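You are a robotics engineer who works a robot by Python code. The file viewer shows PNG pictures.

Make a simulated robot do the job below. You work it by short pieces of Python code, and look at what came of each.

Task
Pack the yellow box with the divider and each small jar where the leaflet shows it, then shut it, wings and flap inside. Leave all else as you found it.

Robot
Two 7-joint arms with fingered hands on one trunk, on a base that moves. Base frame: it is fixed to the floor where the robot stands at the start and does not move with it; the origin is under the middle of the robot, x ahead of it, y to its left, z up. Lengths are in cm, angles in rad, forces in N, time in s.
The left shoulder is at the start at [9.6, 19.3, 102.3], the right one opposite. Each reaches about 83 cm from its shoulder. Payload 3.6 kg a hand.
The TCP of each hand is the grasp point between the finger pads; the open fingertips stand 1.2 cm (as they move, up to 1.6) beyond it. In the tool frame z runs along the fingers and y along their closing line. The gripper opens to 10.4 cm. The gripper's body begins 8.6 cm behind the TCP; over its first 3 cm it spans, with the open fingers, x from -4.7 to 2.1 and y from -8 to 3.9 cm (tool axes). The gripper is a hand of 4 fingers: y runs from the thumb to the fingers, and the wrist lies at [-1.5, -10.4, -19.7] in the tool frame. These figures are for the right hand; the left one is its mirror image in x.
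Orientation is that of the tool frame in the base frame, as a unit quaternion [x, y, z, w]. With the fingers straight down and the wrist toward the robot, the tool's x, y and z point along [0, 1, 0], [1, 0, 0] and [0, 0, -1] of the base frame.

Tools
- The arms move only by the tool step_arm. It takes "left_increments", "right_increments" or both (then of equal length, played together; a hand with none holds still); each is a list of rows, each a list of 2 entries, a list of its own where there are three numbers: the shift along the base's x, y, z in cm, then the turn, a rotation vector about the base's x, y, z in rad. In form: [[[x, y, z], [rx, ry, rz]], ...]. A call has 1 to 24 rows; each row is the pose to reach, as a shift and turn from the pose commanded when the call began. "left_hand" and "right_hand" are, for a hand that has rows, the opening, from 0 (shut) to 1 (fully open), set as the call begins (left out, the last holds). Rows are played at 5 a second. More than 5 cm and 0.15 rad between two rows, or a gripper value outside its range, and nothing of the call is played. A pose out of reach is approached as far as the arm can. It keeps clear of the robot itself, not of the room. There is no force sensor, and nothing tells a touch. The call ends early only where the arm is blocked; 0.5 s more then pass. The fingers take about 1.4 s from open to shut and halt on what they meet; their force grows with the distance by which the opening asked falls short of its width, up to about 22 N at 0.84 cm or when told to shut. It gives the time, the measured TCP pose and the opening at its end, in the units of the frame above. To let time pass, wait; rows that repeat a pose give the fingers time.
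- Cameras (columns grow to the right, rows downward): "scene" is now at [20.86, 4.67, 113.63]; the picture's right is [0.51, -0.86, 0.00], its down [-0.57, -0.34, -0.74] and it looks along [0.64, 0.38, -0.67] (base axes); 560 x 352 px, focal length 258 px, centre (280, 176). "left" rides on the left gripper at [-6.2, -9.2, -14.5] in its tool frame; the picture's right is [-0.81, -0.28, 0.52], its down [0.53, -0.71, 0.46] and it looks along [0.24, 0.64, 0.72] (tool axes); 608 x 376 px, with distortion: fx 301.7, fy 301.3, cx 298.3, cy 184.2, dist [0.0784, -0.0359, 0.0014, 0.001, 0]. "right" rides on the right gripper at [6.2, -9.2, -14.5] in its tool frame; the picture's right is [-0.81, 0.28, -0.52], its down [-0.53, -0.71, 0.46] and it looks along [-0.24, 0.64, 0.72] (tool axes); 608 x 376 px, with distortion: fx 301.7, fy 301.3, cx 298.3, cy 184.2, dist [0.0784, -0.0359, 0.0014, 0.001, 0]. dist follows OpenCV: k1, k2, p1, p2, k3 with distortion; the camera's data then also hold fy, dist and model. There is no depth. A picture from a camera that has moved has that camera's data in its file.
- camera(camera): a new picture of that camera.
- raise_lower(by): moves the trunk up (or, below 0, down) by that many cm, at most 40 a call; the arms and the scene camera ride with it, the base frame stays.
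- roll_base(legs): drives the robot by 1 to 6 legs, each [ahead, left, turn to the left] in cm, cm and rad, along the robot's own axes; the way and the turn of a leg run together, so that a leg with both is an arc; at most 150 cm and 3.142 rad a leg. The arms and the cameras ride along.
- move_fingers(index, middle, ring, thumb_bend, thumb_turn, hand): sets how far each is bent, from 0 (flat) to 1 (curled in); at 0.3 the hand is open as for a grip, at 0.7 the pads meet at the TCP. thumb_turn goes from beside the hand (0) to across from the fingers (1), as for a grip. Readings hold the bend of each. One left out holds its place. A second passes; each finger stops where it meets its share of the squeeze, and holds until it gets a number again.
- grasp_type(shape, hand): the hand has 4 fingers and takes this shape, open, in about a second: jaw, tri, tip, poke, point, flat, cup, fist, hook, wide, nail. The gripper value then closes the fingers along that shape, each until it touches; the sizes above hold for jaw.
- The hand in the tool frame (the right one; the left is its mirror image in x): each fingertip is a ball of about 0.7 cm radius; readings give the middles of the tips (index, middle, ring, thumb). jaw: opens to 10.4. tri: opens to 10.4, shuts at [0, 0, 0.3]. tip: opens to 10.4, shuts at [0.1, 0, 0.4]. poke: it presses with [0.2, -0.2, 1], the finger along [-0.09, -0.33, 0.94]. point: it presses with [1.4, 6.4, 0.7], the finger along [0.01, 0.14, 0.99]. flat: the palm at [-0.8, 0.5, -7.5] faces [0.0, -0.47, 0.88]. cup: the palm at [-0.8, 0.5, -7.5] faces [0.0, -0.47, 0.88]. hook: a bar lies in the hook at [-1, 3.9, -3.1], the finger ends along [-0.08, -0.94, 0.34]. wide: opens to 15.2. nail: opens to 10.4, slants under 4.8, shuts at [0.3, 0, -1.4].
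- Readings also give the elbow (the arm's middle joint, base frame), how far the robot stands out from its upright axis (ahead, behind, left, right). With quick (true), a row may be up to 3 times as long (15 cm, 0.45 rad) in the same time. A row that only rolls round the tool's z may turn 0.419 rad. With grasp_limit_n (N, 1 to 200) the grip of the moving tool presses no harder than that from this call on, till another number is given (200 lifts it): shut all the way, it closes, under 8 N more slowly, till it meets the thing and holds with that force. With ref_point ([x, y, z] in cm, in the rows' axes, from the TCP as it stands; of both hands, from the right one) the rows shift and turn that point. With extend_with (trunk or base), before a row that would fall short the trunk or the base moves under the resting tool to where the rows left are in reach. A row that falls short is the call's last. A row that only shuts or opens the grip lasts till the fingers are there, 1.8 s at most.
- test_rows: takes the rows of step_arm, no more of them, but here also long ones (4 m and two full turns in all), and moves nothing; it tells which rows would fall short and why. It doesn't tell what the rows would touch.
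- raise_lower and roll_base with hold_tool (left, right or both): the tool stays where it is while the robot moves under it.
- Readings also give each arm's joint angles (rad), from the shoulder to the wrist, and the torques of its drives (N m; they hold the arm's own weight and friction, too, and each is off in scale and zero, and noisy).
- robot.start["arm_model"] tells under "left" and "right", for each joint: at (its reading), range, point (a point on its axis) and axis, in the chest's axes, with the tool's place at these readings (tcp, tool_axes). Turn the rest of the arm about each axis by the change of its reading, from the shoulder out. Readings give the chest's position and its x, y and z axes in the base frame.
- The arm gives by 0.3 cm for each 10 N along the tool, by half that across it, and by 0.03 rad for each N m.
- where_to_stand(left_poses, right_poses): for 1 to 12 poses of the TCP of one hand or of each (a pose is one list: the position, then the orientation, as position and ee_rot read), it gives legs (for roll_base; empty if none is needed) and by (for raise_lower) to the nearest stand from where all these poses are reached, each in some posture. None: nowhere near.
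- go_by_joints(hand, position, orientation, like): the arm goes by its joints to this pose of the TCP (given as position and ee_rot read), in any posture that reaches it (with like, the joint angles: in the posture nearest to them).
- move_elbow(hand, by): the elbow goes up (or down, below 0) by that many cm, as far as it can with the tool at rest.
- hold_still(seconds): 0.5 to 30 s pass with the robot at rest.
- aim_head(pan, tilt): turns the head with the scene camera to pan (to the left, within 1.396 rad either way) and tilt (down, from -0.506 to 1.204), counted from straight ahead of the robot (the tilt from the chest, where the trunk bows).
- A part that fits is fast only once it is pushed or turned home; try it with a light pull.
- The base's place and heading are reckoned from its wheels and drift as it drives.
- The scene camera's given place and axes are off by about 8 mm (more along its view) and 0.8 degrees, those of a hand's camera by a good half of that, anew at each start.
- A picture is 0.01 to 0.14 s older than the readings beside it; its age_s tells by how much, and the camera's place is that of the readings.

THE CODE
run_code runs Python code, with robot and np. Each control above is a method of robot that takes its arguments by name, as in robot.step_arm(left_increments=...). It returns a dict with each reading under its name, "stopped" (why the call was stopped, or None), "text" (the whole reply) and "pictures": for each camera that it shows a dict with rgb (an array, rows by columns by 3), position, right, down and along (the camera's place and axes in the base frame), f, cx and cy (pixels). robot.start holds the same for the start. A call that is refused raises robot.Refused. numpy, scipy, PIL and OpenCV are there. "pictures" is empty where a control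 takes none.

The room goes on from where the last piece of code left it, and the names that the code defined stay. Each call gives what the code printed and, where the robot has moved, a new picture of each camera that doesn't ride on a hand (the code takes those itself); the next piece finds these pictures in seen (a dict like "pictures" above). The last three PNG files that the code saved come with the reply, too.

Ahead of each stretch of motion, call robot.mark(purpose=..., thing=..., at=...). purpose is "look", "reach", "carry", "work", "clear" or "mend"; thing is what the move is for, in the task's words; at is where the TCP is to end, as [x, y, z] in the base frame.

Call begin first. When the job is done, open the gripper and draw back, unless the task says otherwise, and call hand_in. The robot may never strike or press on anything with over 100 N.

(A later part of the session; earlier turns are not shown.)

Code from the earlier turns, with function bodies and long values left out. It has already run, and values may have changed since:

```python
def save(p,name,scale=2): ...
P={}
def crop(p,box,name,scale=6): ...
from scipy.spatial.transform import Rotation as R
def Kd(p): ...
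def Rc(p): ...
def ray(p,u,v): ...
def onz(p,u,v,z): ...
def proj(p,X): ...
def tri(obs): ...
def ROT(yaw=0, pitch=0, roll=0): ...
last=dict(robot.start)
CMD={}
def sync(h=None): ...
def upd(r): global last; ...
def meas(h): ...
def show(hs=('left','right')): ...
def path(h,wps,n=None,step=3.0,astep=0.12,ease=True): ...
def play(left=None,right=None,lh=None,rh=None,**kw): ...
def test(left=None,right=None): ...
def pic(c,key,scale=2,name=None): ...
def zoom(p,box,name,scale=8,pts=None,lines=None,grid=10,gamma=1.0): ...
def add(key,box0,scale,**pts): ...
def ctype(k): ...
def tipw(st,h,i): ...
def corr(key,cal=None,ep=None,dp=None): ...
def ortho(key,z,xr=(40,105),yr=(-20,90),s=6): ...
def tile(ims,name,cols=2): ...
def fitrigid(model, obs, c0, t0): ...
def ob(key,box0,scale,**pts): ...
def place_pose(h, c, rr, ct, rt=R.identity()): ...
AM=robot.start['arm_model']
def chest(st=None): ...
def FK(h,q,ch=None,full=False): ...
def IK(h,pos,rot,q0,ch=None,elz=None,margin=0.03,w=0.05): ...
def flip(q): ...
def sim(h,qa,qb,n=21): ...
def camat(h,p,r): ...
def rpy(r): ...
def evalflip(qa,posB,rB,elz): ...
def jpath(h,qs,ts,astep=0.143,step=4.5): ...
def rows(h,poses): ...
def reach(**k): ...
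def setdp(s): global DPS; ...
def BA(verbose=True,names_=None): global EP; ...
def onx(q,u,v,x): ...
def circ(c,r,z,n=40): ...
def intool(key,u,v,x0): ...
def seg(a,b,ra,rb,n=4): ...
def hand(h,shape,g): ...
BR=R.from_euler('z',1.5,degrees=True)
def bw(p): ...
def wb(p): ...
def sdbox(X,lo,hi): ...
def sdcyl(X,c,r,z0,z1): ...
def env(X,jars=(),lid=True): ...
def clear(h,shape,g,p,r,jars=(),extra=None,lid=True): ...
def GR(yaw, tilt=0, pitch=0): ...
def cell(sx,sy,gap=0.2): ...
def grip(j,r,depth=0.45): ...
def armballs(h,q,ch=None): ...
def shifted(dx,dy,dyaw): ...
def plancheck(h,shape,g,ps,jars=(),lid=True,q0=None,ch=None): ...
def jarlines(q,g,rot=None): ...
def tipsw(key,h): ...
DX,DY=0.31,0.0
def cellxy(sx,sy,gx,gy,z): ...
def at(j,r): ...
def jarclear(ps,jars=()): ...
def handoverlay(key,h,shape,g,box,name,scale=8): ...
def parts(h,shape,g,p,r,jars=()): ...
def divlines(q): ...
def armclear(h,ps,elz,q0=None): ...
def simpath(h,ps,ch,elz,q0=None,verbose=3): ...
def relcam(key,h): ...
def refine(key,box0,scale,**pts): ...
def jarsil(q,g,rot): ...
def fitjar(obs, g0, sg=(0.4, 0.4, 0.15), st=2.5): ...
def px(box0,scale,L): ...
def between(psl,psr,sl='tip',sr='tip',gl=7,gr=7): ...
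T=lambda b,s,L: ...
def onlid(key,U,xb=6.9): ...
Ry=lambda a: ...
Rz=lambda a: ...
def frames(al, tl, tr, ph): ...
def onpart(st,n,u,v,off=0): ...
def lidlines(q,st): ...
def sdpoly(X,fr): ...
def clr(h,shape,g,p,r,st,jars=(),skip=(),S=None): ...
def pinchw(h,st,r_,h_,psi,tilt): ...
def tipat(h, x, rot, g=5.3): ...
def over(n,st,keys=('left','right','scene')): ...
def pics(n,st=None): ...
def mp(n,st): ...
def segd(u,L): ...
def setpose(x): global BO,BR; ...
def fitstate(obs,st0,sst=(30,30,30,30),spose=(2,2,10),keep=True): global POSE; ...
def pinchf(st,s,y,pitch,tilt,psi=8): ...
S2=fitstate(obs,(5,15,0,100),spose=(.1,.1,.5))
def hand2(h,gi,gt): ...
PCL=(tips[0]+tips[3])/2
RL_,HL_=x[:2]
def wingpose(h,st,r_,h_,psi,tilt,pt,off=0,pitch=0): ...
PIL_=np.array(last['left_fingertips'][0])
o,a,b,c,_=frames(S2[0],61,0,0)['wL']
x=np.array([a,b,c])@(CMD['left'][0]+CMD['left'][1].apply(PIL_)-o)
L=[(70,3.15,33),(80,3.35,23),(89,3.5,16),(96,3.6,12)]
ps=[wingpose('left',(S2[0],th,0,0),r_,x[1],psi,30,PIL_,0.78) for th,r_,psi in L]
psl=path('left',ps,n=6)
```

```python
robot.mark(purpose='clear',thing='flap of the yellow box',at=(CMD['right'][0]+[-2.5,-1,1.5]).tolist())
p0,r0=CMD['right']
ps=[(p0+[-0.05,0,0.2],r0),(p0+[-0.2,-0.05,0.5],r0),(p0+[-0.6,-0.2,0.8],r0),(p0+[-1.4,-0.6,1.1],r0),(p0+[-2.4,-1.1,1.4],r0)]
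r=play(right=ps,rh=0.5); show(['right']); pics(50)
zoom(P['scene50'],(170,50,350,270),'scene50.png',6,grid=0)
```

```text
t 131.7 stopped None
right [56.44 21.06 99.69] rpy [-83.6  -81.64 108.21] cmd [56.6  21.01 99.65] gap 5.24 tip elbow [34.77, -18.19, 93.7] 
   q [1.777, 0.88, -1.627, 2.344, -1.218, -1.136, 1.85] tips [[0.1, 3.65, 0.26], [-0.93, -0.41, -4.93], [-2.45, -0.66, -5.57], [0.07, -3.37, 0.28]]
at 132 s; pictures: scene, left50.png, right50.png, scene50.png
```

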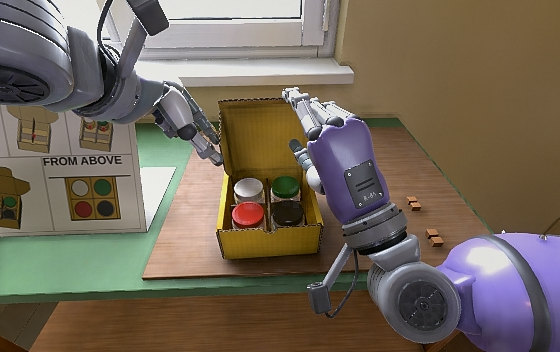

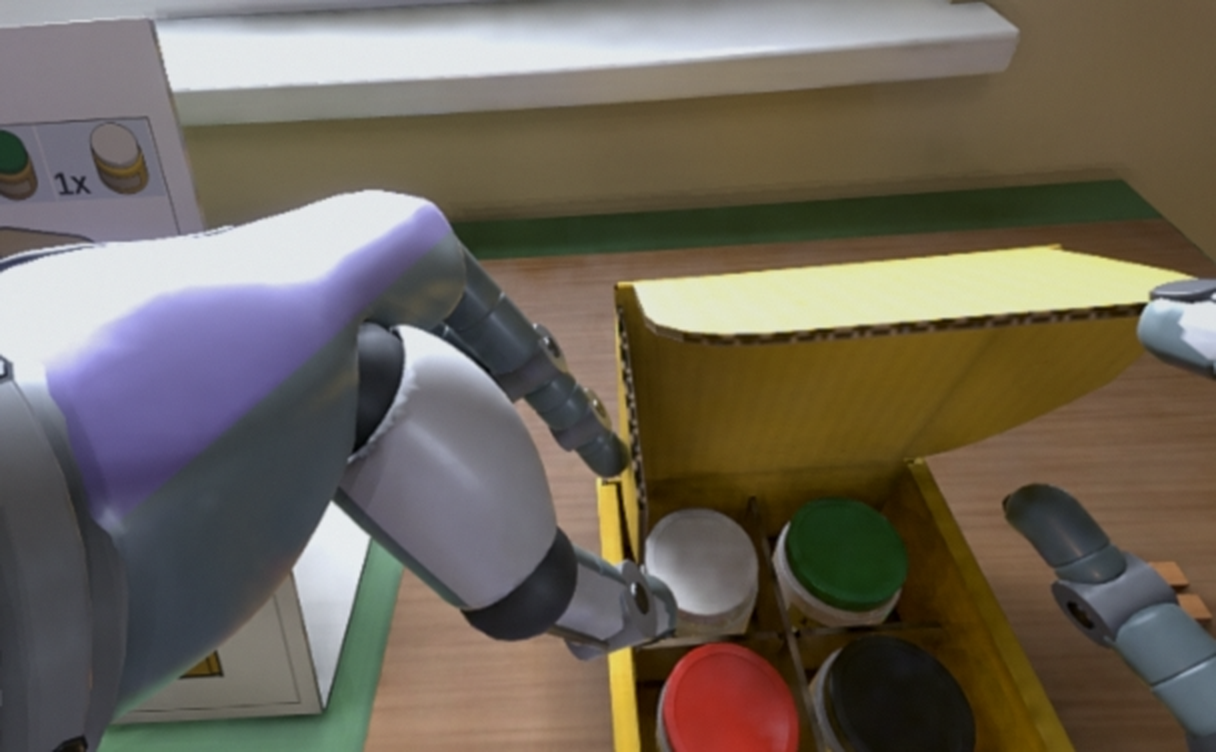

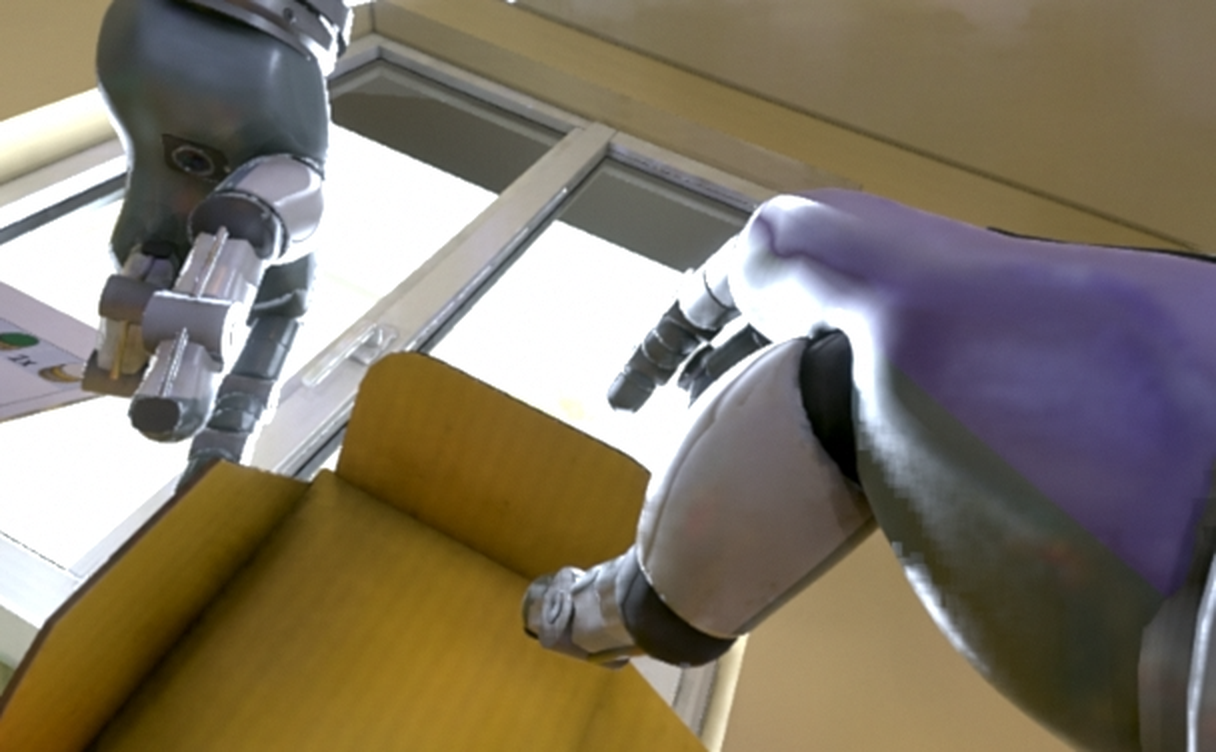

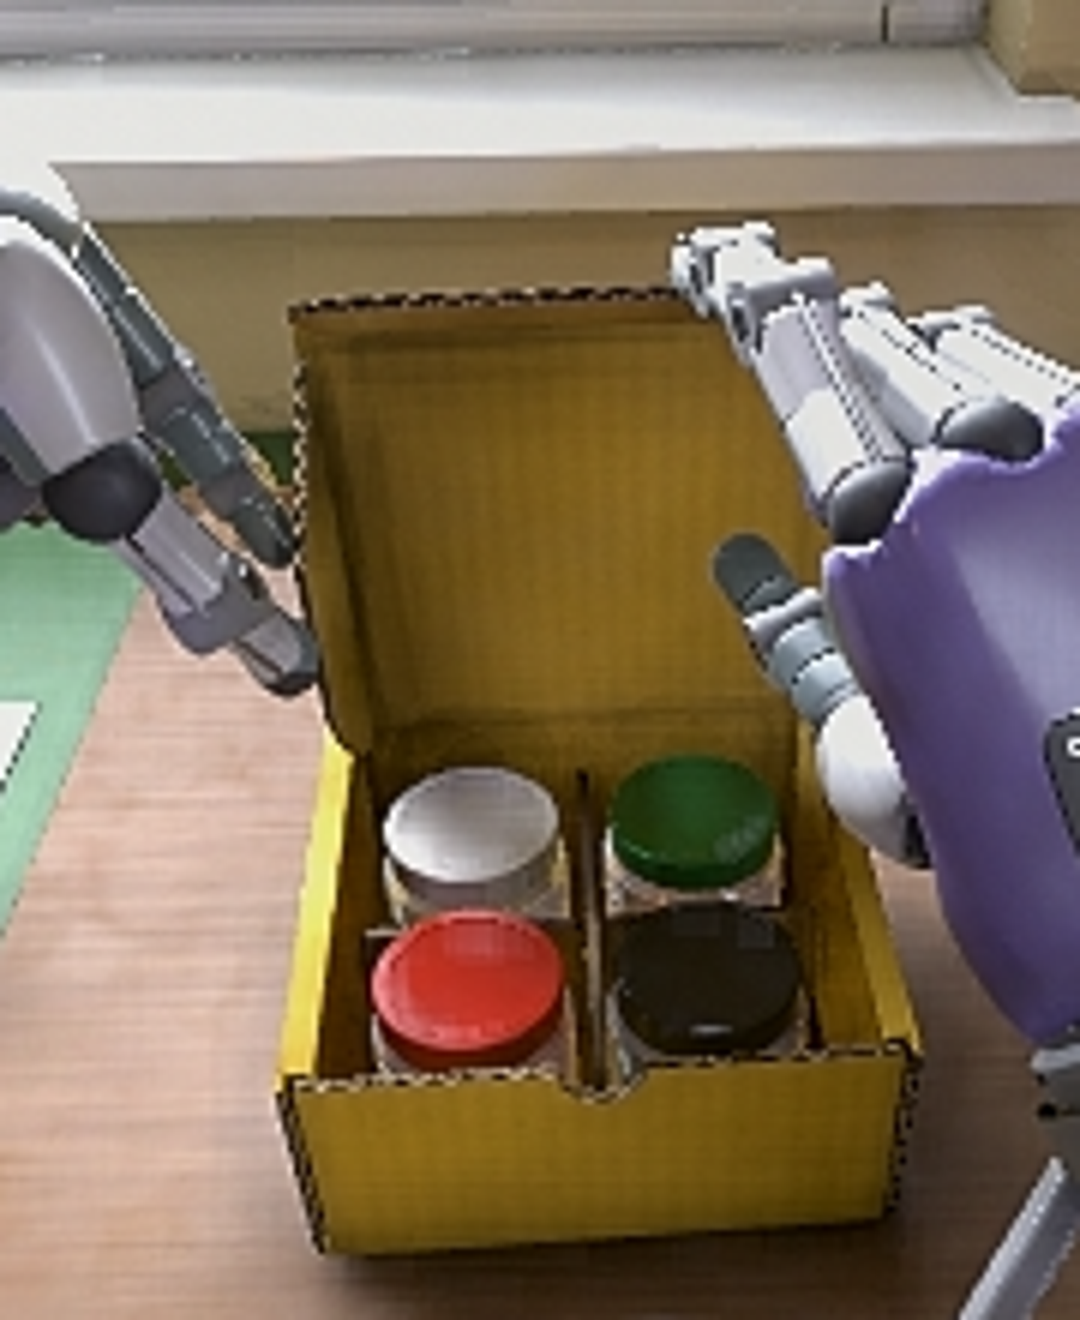

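```python
obs=[('scene50',(170,50),6,dict(wLfo=(277,1087),wRfo=(922,1050),fbl=(326,1253),fbr=(888,1220),notchL=(556,1077),notchR=(650,1068),flapT=[(400,300),(600,294)],wLO=[(300,500),(318,680),(345,748)])),
('right50',(0,0),2,dict(wingL=(218,460),wingLk=(47,622),rootL=(310,483),lidTL=(322,470),flapT=[(470,375),(550,415),(620,450)])),
('left50',(0,0),2,dict(lidTL=(618,285),lidTR=(1058,246),wLbo=(598,479),wRbo=(925,459),wingL=(642,512),wLT=[(627,370),(634,440)],flapT=[(800,335),(1000,320)],wRO=[(1000,435),(1100,390)]))]
S3=fitstate(obs,(5,92,0,60),spose=(.5,.5,2)); over(50,S3)
o,a,b,c,_=frames(*S3)['wL']; print([(np.array([a,b,c])@(t-o)).round(2) for t in tipsw('left50','left')])
```

```text
pose [-0.61 -1.45  2.3 ] state [ 6.  91.3  1.9 55.7]
{('right50', 'lidTL'): [1.2, -1.9], ('left50', 'lidTR'): [1.1, 2.1], ('left50', 'wingL'): [-0.1, -2.0]}
[array([3.92, 9.93, 0.6 ]), array([ 8.48, 10.39,  0.08])]
at 132 s; pictures: left50.png, right50.png, scene50.png
```

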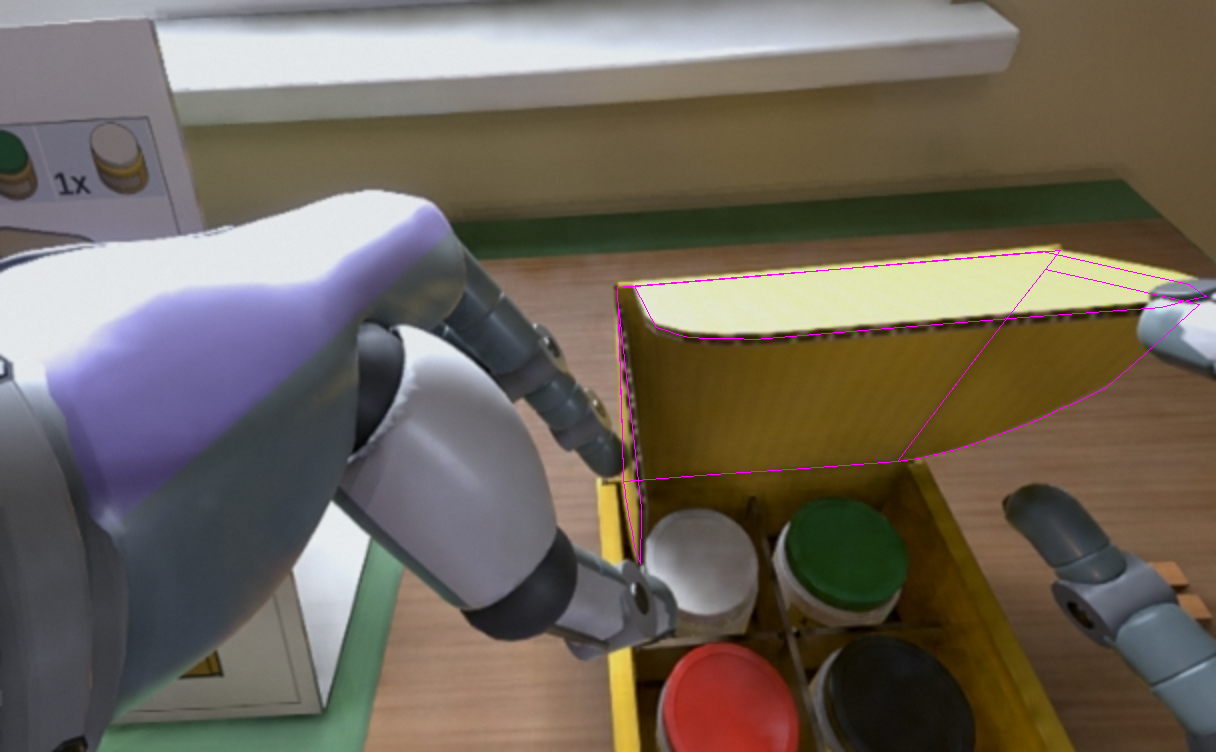

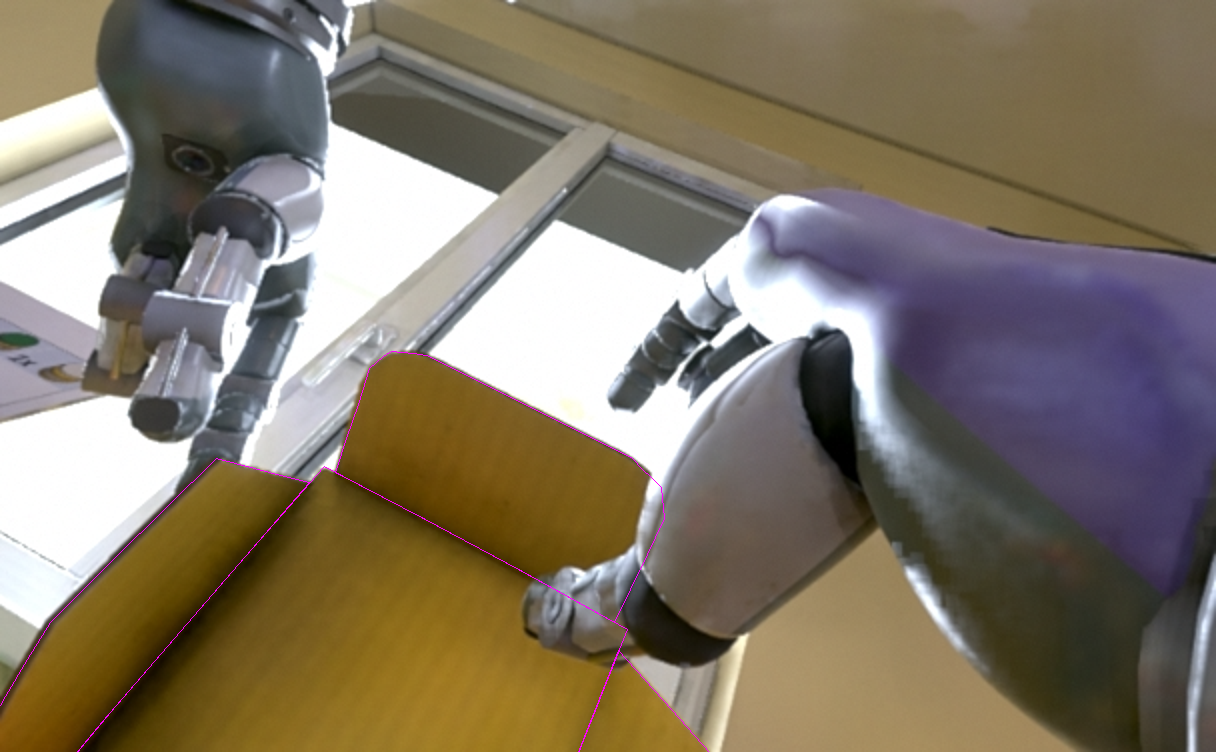

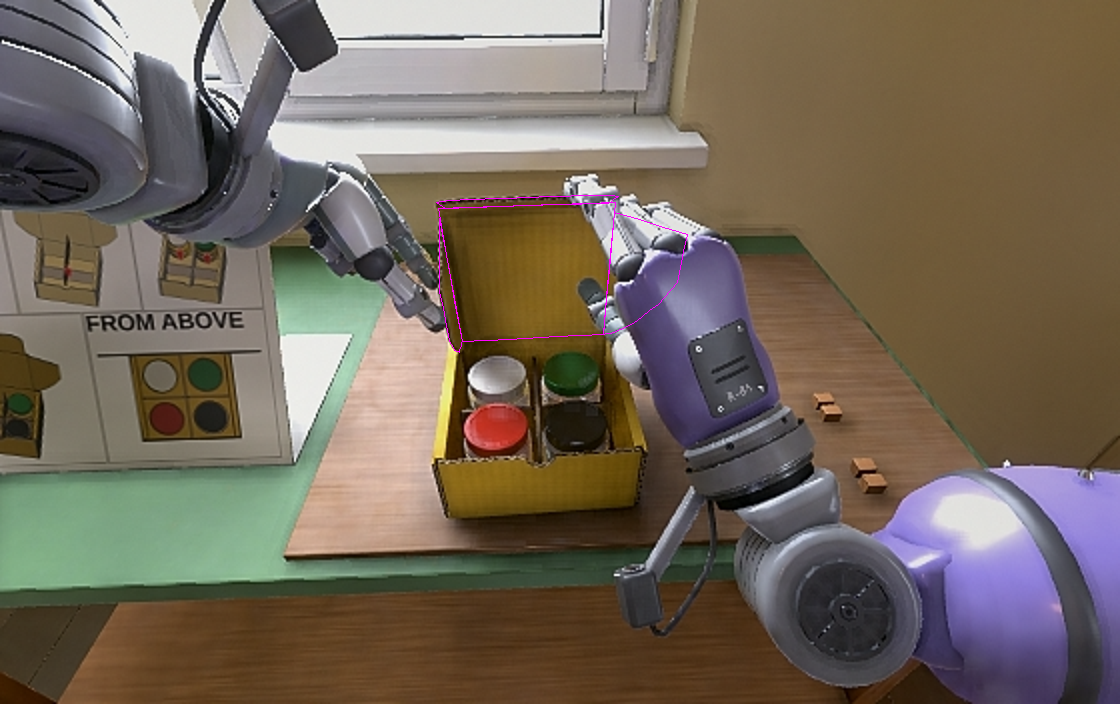

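```python
JS=[bw([DX+sx*3.1,DY+sy*3.1,85.05]) for sx in (1,-1) for sy in (1,-1)]
PCR=np.array([0.05,-0.15,0.35]); RR_,HR_=4.2,9.3
def plan_right(tilt,lagpsi=-72,amax=42,pit=8):
    A=S3[0]; out=[]
    g=wingpose('right',(A,91,1,56),RR_,HR_,-3,tilt,PCR); zt=g[1].apply([0,0,1])
    mid=R.from_rotvec((g[1]*CMD['right'][1].inv()).as_rotvec()*0.55)*CMD['right'][1]
    app=path('right',[((57.2,13.5,100.3),mid),(g[0]-zt*4.0+[-0.6,0,0],g[1]),(g[0]-zt*2,g[1]),g],step=3.2,astep=0.14)
    st=[(A,91,1,56)]*len(app)
    for th,psi in [(9,-20),(18,-36),(29,-50),(42,-60),(58,-66),(76,-70),(93,lagpsi)]:
        out.append(wingpose('right',(A,91,th,56),RR_,HR_,psi,tilt,PCR)); st.append((A,91,th,56))
    for al in np.linspace(A,amax,4)[1:]:
        out.append(wingpose('right',(al,91,93,56),RR_,HR_,lagpsi,tilt,PCR,pitch=pit*(al-A)/(amax-A))); st.append((al,93,93,56))
    return app,out,st
for tilt in (-50,-65):
    app,out,st=plan_right(tilt); print('tilt',tilt,len(app))
    print(robot.test_rows(right_increments=rows('right',app[1::2]+out))['text'].split('\n')[0][:330])
    print([clr('right','tip',5.2,p,r,s,JS)[0] for (p,r),s in zip(app,st)])
    for (p,r),s in zip(out,st[len(app):]):
        pl_=wingpose('left',s,3.9,9.9,12,30,PIL_,0.6)
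        A_=hand2('left',0.3,6.6);B_=hand('right','tip',0.3); X=pl_[0]+pl_[1].apply(A_[:,:3]);Y=p+r.apply(B_[:,:3])
        print(np.round(s),clr('right','tip',0.3,p,r,s,JS,skip=[('wR',[0,1,2,34,35])])[:2],clr('left','tip',0.3,*pl_,s,JS,skip=[('wL',[0,1])],S=A_)[:2],round((np.linalg.norm(X[:,None]-Y[None],axis=2)-A_[:,3:4]-B_[None,:,3]).min(),1))
```

```text
tilt -50 21
right hand would fall short: row 3, 4, 5, 17, 18, 19, 20 (row 3: joint 4 at its end (1 is at the shoulder); short by 0.5 cm and 0.052 rad; another posture of the arm reaches the last pose; with extend_with the robot looks for a place from which the rows are in reach)
[(0.46, 'flap', 0), (0.39, 'flap', 0), (0.52, 'flap', 0), (0.68, 'flap', 0), (1.01, 'flap', 0), (1.62, 'flap', 0), (2.24, 'flap', 0), (2.82, 'flap', 0), (3.43, 'flap', 0), (4.01, 'flap', 0), (4.54, 'flap', 0), (4.82, 'wR', 0), (3.92, 'wR', 0), (3.02, 'wR', 0), (2.35, 'wR', 0), (2.09, 'wR', 0), (2.23, 'wR', 0), (2.53, 'wR', 0), (2.26, 'wR', 34), (2.13, 'wR', 34), (1.42, 'wR', 15)]
[ 6. 91.  9. 56.] [(0.49, 'wR', 3), (3.26, 'lid', 34)] [(0.78, 'wL', 2), (2.43, 'lid', 6)] 16.6
[ 6. 91. 18. 56.] [(0.31, 'wR', 3), (3.18, 'lid', 34)] [(0.78, 'wL', 2), (2.43, 'lid', 6)] 14.3
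[ 6. 91. 29. 56.] [(0.22, 'wR', 3), (3.14, 'lid', 34)] [(0.78, 'wL', 2), (2.43, 'lid', 6)] 11.0
[ 6. 91. 42. 56.] [(0.29, 'wR', 3), (3.18, 'lid', 34)] [(0.78, 'wL', 2), (2.43, 'lid', 6)] 8.3
[ 6. 91. 58. 56.] [(0.51, 'wR', 3), (3.3, 'lid', 34)] [(0.78, 'wL', 2), (2.43, 'lid', 6)] 6.3
[ 6. 91. 76. 56.] [(0.27, 'wR', 36), (3.27, 'lid', 0)] [(0.78, 'wL', 2), (2.43, 'lid', 6)] 4.4
[ 6. 91. 93. 56.] [(-0.15, 'wR', 36), (3.02, 'lid', 0)] [(0.78, 'wL', 2), (2.43, 'lid', 6)] 2.9
[18. 93. 93. 56.] [(-0.06, 'wR', 36), (2.17, 'flap', 42)] [(0.74, 'wL', 2), (1.94, 'lid', 6)] 2.9
[30. 93. 93. 56.] [(0.03, 'wR', 36), (1.04, 'flap', 42)] [(0.73, 'wL', 2), (1.69, 'lid', 6)] 3.2
[42. 93. 93. 56.] [(-0.08, 'flap', 42), (0.08, 'wR', 36)] [(0.72, 'wL', 2), (1.53, 'lid', 5)] 3.5
tilt -65 22
every row is in reach
[(0.47, 'flap', 0), (0.41, 'flap', 0), (0.51, 'flap', 0), (0.68, 'flap', 0), (0.91, 'flap', 0), (1.45, 'flap', 0), (2.06, 'flap', 0), (2.63, 'flap', 0), (3.22, 'flap', 0), (3.83, 'flap', 0), (4.41, 'flap', 0), (4.99, 'flap', 0), (4.56, 'wR', 0), (3.58, 'wR', 0), (2.62, 'wR', 0), (1.96, 'wR', 0), (1.86, 'wR', 0), (2.16, 'wR', 0), (2.57, 'wR', 0), (2.3, 'wR', 34), (2.16, 'wR', 34), (1.68, 'wR', 15)]
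[ 6. 91.  9. 56.] [(0.4, 'wR', 3), (3.26, 'lid', 34)] [(0.78, 'wL', 2), (2.43, 'lid', 6)] 16.6
[ 6. 91. 18. 56.] [(0.19, 'wR', 3), (3.18, 'lid', 34)] [(0.78, 'wL', 2), (2.43, 'lid', 6)] 16.2
[ 6. 91. 29. 56.] [(0.1, 'wR', 3), (3.14, 'lid', 34)] [(0.78, 'wL', 2), (2.43, 'lid', 6)] 13.9
[ 6. 91. 42. 56.] [(0.18, 'wR', 3), (3.18, 'lid', 34)] [(0.78, 'wL', 2), (2.43, 'lid', 6)] 10.9
[ 6. 91. 58. 56.] [(0.45, 'wR', 3), (3.3, 'lid', 34)] [(0.78, 'wL', 2), (2.43, 'lid', 6)] 8.8
[ 6. 91. 76. 56.] [(0.27, 'wR', 36), (3.28, 'lid', 0)] [(0.78, 'wL', 2), (2.43, 'lid', 6)] 6.9
[ 6. 91. 93. 56.] [(-0.12, 'wR', 36), (3.02, 'lid', 0)] [(0.78, 'wL', 2), (2.43, 'lid', 6)] 5.5
[18. 93. 93. 56.] [(-0.21, 'wR', 36), (3.03, 'lid', 0)] [(0.74, 'wL', 2), (1.94, 'lid', 6)] 5.9
[30. 93. 93. 56.] [(-0.16, 'wR', 36), (2.76, 'flap', 42)] [(0.73, 'wL', 2), (1.69, 'lid', 6)] 6.4
[42. 93. 93. 56.] [(-0.06, 'wR', 36), (1.64, 'flap', 42)] [(0.72, 'wL', 2), (1.53, 'lid', 5)] 6.9
at 132 s; pictures: scene
```

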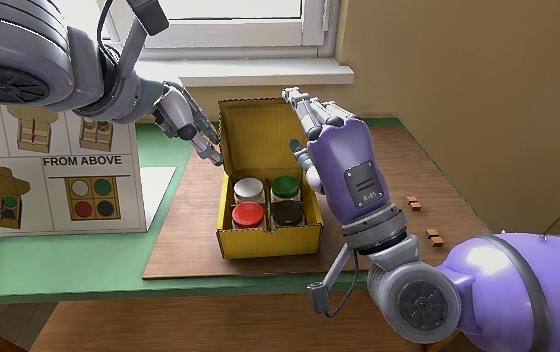

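```python
TR=-65; A=S3[0]
g=wingpose('right',(A,91,1,56),RR_,HR_,-3,TR,PCR); zt=g[1].apply([0,0,1]); p0,r0=CMD['right']
rv=(g[1]*r0.inv()).as_rotvec(); ri=lambda t:R.from_rotvec(rv*t)*r0; print(np.linalg.norm(rv),g[0])
wp=[((56.0,17.5,100.2),ri(0.16)),((57.5,12.5,99.8),ri(0.42)),((61.0,10.0,98.0),ri(0.68)),(g[0]-zt*3.0+[-0.2,0,0],ri(0.88)),g]
psr=path('right',wp,step=2.6,astep=0.15); print(len(psr))
print([clr('right','tip',5.2,p,r,S3,JS)[0] for (p,r) in psr])
if reach(right=psr):
    robot.mark(purpose='reach',thing='right wing of the yellow box',at=g[0].tolist())
    ok=True
```

```text
1.7818349365701454 [64.55 13.96 95.39]
16
[(0.72, 'flap', 0), (1.05, 'flap', 0), (1.49, 'flap', 0), (2.13, 'flap', 0), (3.19, 'flap', 0), (4.28, 'flap', 0), (5.37, 'flap', 0), (5.32, 'wR', 0), (4.22, 'wR', 0), (3.25, 'wR', 0), (2.56, 'wR', 0), (2.51, 'wR', 0), (2.44, 'wR', 34), (2.18, 'wR', 34), (2.13, 'wR', 34), (1.7, 'wR', 15)]
every row is in reach
right fingertips at the last pose, as now bent (base frame): [[68.0, 14.2, 95.3], [64.1, 9.1, 96.7], [63.8, 7.7, 95.5], [61.0, 14.1, 95.3]]
at 132 s; pictures: scene
```

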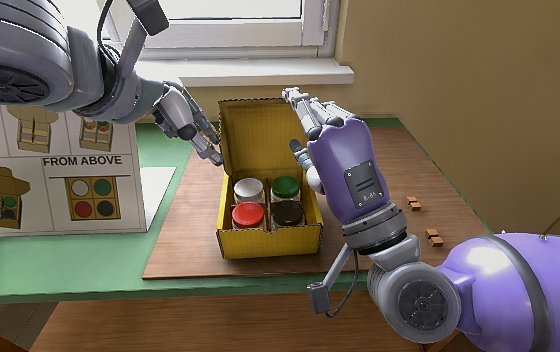

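```python
r=play(right=psr,rh=0.36); show(['right']); pics(51,S3)
o,a,b,c,_=frames(*S3)['wR']; print([(np.array([a,b,c])@(t-o)).round(2) for t in tipsw('right51','right')])
```

```text
t 135.4 stopped None
right [64.54 13.87 95.57] rpy [65.11 -0.28  0.59] cmd [64.55 13.96 95.39] gap 4.0 tip elbow [32.08, -19.24, 114.63] 
   q [2.918, 0.88, -2.546, 1.862, 0.892, 0.229, 2.232] tips [[0.04, 2.51, 0.48], [-0.92, -0.39, -4.76], [-2.45, -0.66, -5.57], [-0.07, -2.66, 0.22]]
[array([4.23, 9.15, 2.72]), array([ 4.4 ,  9.67, -2.43])]
at 135 s; pictures: scene, left51.png, right51.png, scene51.png
```

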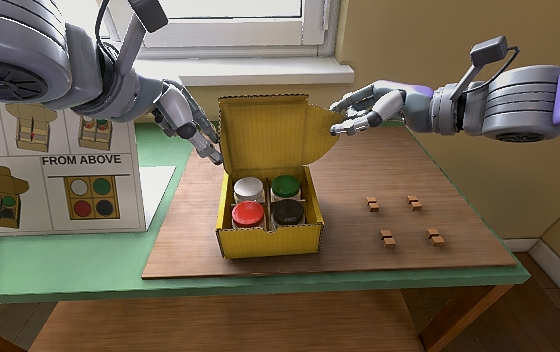

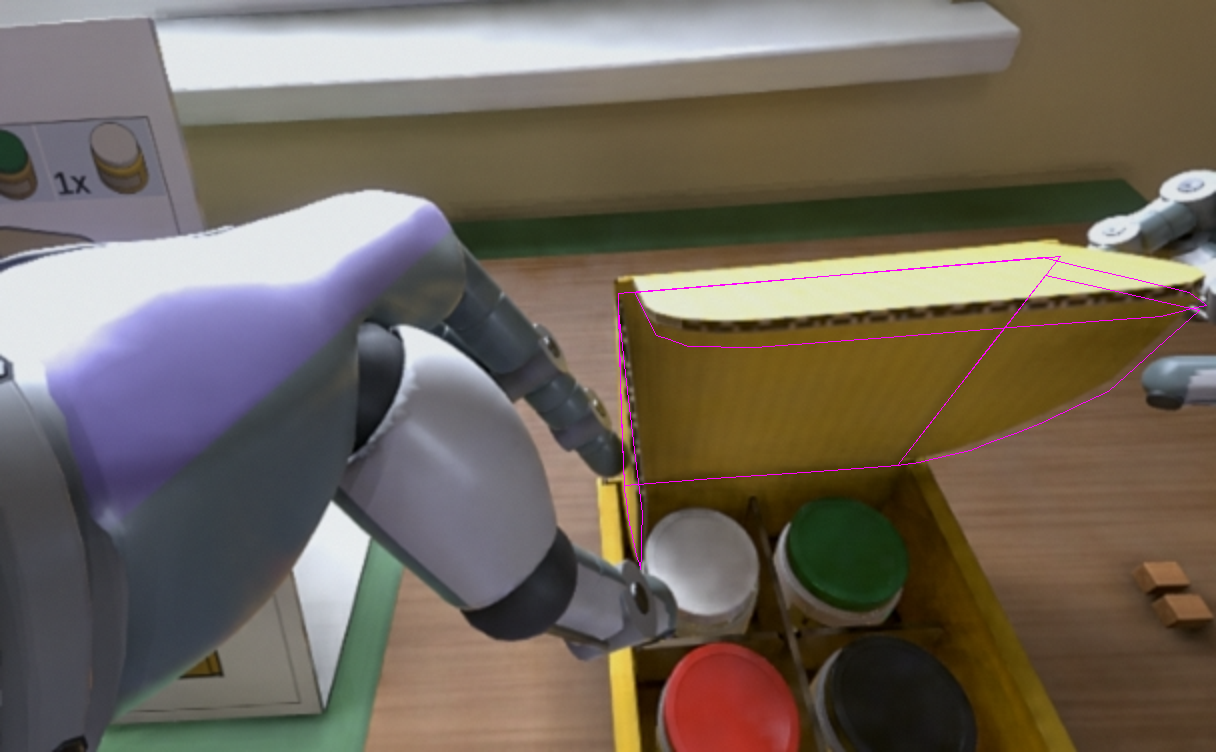

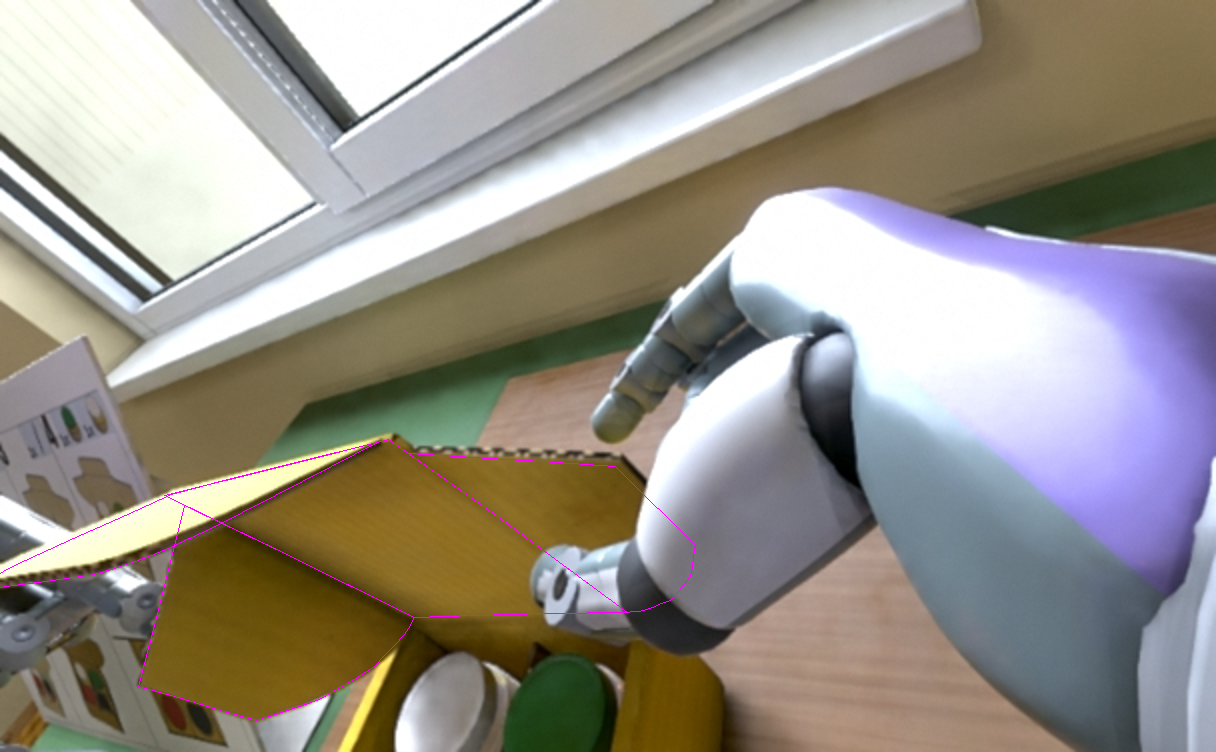

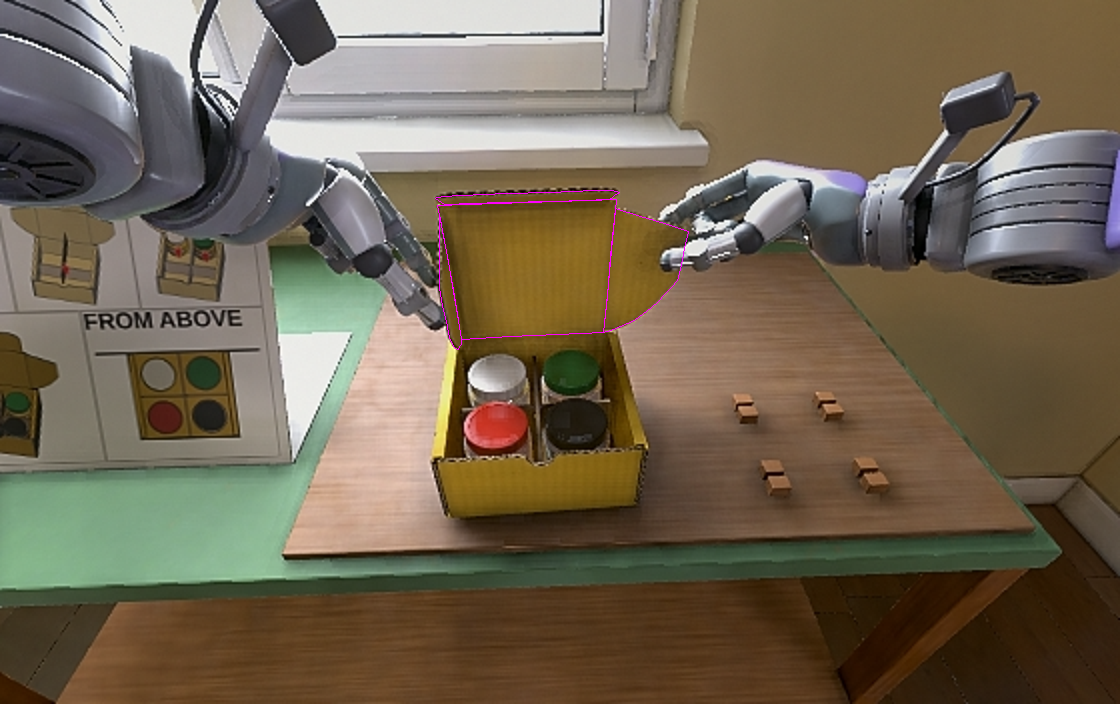

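```python
A=5.3
robot.mark(purpose='work',thing='right wing of the yellow box',at=wingpose('right',(A,91,93,56),RR_,HR_,-72,TR,PCR)[0].tolist())
r=play(right=[CMD['right']]*5,rh=0.0,grasp_limit_n=18); show(['right'])
tips=np.array(last['right_fingertips']); print((tips[0]+tips[3])/2)
if last['right_finger_gap']<0.5:
    ps=[wingpose('right',(A,91,th,54),RR_,HR_,psi,TR,PCR) for th,psi in [(8,-19),(17,-36),(28,-50),(41,-60),(55,-66)]]
    psr=path('right',ps,n=9,ease=False)
    if reach(right=psr):
        r=play(right=psr); show(['right']); pics(52,(A,91,55,53))
```

```text
t 138.7 stopped None
right [64.55 13.85 95.54] rpy [65.   -0.39  0.61] cmd [64.55 13.96 95.39] gap 0.0 tip elbow [31.96, -19.02, 114.52] 
   q [2.916, 0.883, -2.545, 1.864, 0.892, 0.225, 2.229] tips [[0.18, 0.38, 0.41], [-0.91, -0.39, -5.67], [-2.56, -0.5, -6.38], [-0.01, -0.77, 0.19]]
[ 0.08 -0.2   0.3 ]
every row is in reach
right fingertips at the last pose, as now bent (base frame): [[61.3, 15.4, 95.2], [55.7, 13.3, 96.7], [54.4, 12.8, 95.6], [60.5, 16.3, 95.1]]
t 141.0 stopped None
right [60.79 15.42 95.17] rpy [ 64.96   0.14 -62.2 ] cmd [60.82 15.58 95.1 ] gap 0.0 tip elbow [40.58, -12.79, 100.39] 
   q [2.115, 0.66, -1.504, 2.384, 0.305, -1.929, 2.937] tips [[0.2, 0.49, 0.41], [-0.88, -0.29, -5.95], [-2.53, -0.37, -6.52], [-0.07, -0.71, 0.18]]
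at 141 s; pictures: scene, left52.png, right52.png, scene52.png
```

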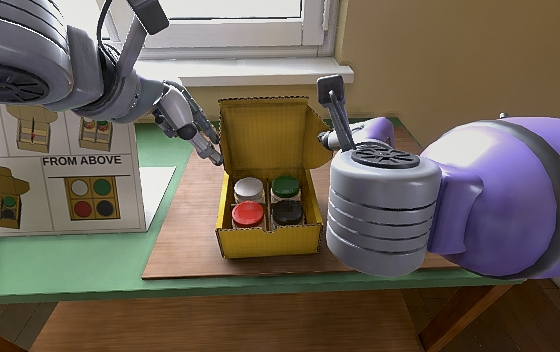

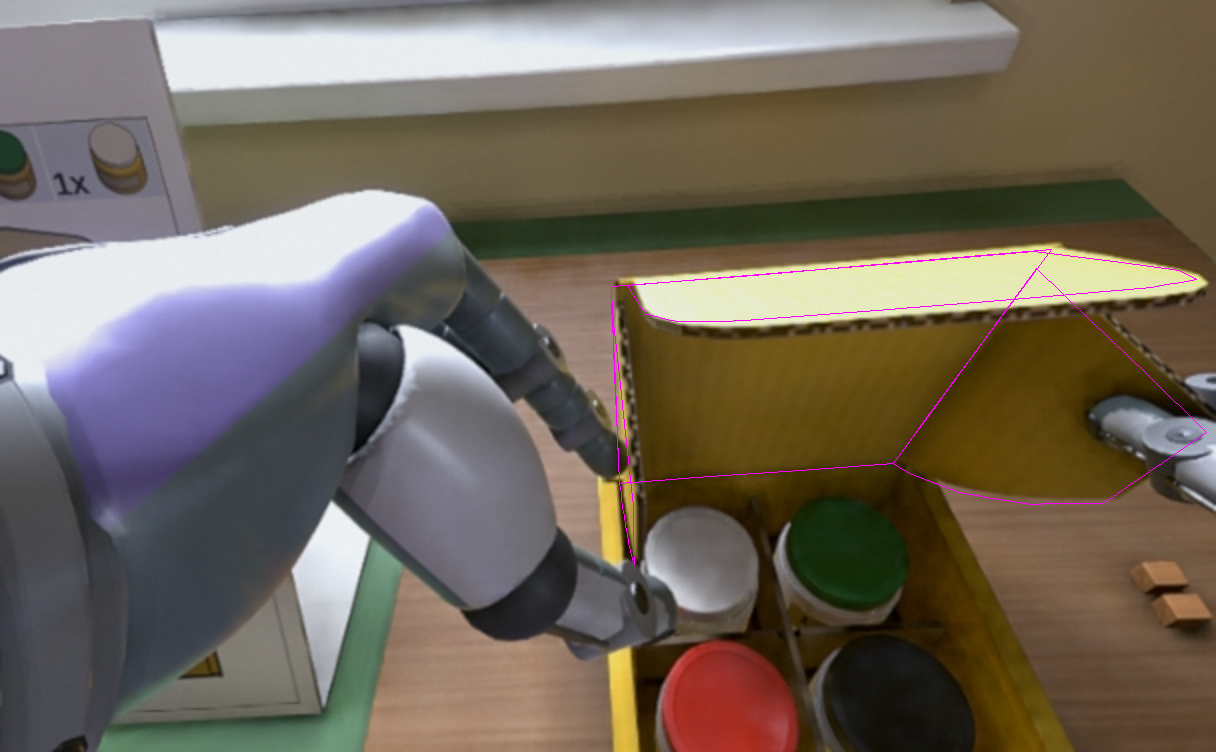

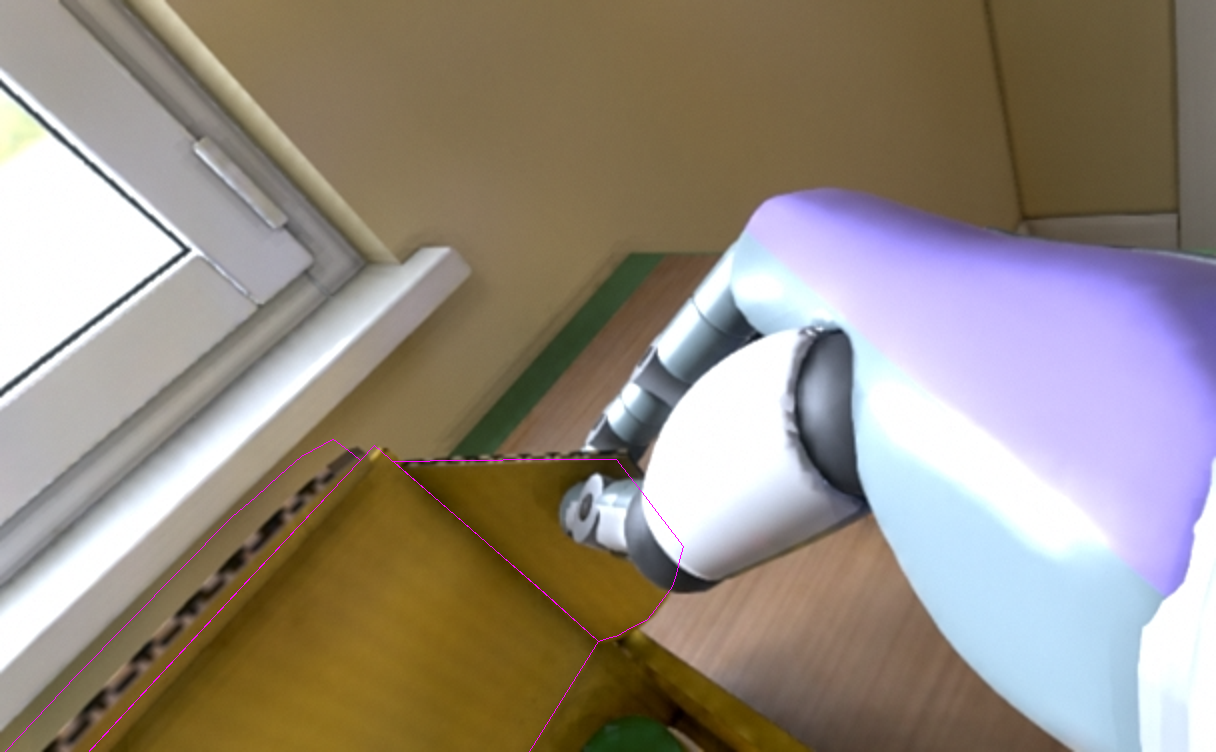

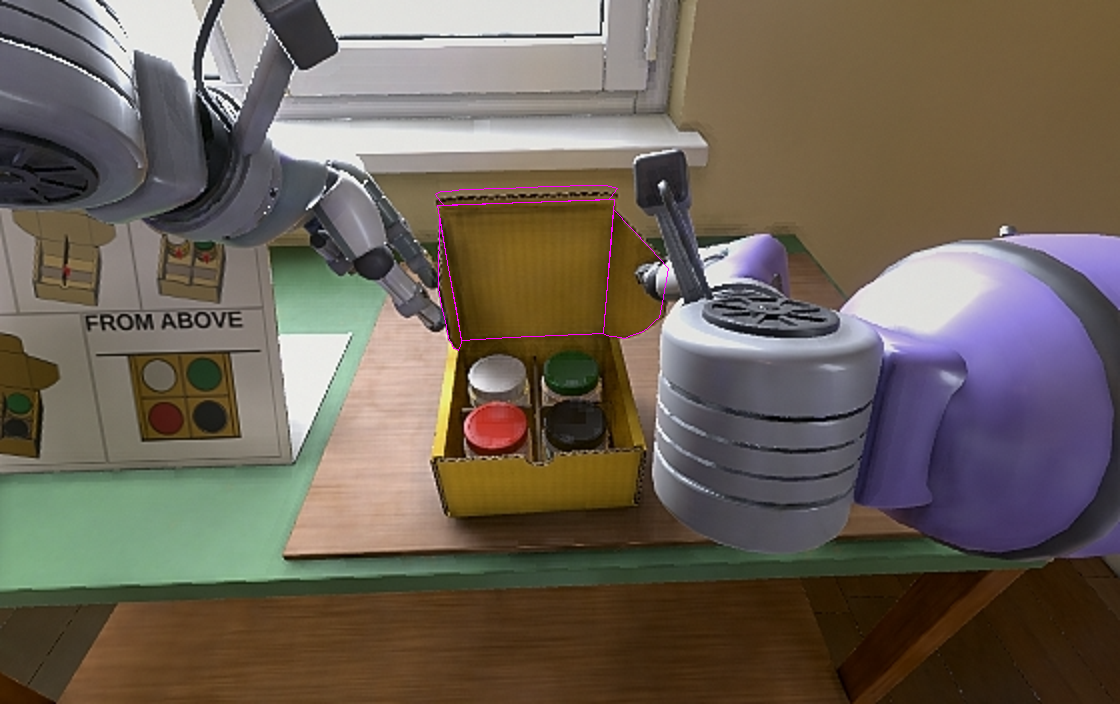

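```python
print(np.array(AM['right']['range']).round(2).tolist())
A=5.6
for tl,lp,pit in [(-65,-72,8),(-65,-68,8),(-70,-70,10),(-75,-72,10),(-70,-75,15),(-65,-66,0)]:
    ps=[wingpose('right',(A,91,th,54),RR_,HR_,-66+(lp+66)*t,-65+(tl+65)*t,PCR) for th,t in [(68,.33),(82,.67),(95,1)]]
    ps+=[wingpose('right',(al,91,95,56),RR_,HR_,lp,tl,PCR,pitch=pit*(al-A)/(42-A)) for al in (15,25,34,42)]
    print(tl,lp,pit,robot.test_rows(right_increments=rows('right',ps))['text'].split('\n')[0][:200]); print('   ',clr('right','tip',0.3,*ps[-1],(42,95,95,55),JS,skip=[('wR',range(58))]))
```

```text
[[-1.15, 2.97], [-0.4, 2.57], [-2.57, 2.57], [0.03, 2.51], [-2.86, 2.86], [-2.01, 2.01], [-3.0, 3.0]]
-65 -72 8 every row is in reach
    [(1.69, 'flap', 42), (1.81, 'wallR', 26), (1.89, 'front', 26)]
-65 -68 8 every row is in reach
    [(1.79, 'flap', 42), (1.85, 'wallR', 24), (1.92, 'front', 24)]
-70 -70 10 every row is in reach
    [(1.22, 'wallR', 24), (1.29, 'front', 24), (2.55, 'flap', 42)]
-75 -72 10 every row is in reach
    [(0.78, 'wallR', 24), (0.85, 'front', 24), (3.03, 'lid', 0)]
-70 -75 15 every row is in reach
    [(0.78, 'wallR', 24), (0.85, 'front', 24), (3.03, 'flap', 42)]
-65 -66 0 every row is in reach
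    [(0.88, 'flap', 42), (2.55, 'wallR', 26), (2.63, 'front', 26)]
at 141 s; pictures: scene
```

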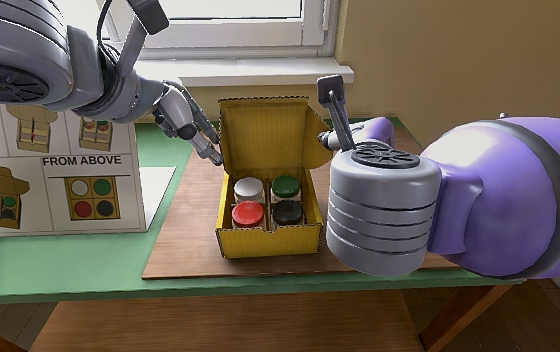

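```python
LPS=-74
ps=[wingpose('right',(A,91,th,54),RR_,HR_,psi,-65,PCR) for th,psi in [(68,-70),(82,-73),(95,LPS)]]
psr=path('right',ps,n=6)
psl=path('left',[(CMD['left'][0]+BR.apply([0,-0.22,0]),CMD['left'][1])],n=6)
if reach(left=psl,right=psr):
    r=play(left=psl,right=psr); show(['left','right']); pics(53,(A,94,95,55))
```

```text
every row is in reach
left fingertips at the last pose, as now bent (base frame): [[59.3, 31.5, 95.5], [57.3, 35.4, 100.3], [56.6, 37.2, 100.1], [54.8, 30.6, 95.5]]
right fingertips at the last pose, as now bent (base frame): [[60.3, 17.9, 95.1], [54.2, 16.6, 96.7], [53.0, 16.3, 95.5], [59.6, 19.0, 94.9]]
t 143.4 stopped None
left [58.63 32.   95.86] rpy [-29.9   -0.56  16.81] cmd [58.55 32.01 95.68] gap 3.17 fingers elbow [32.96, 65.76, 113.25] 
   q [-0.37, 2.211, 1.258, 2.22, 1.19, -1.072, 1.916] tips [[-0.53, 0.66, 0.53], [0.73, -0.15, -5.83], [2.59, -0.41, -6.61], [-0.13, -4.01, 0.33]]
right [59.82 18.17 95.13] rpy [ 65.24   0.14 -70.76] cmd [59.81 18.33 95.  ] gap 0.0 tip elbow [35.29, 4.22, 79.11] 
   q [1.297, 0.056, -0.791, 2.29, -0.653, -2.019, 1.953] tips [[0.2, 0.42, 0.35], [-0.88, -0.29, -5.95], [-2.53, -0.37, -6.52], [0.18, -0.79, 0.27]]
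at 143 s; pictures: scene, left53.png, right53.png, scene53.png
```

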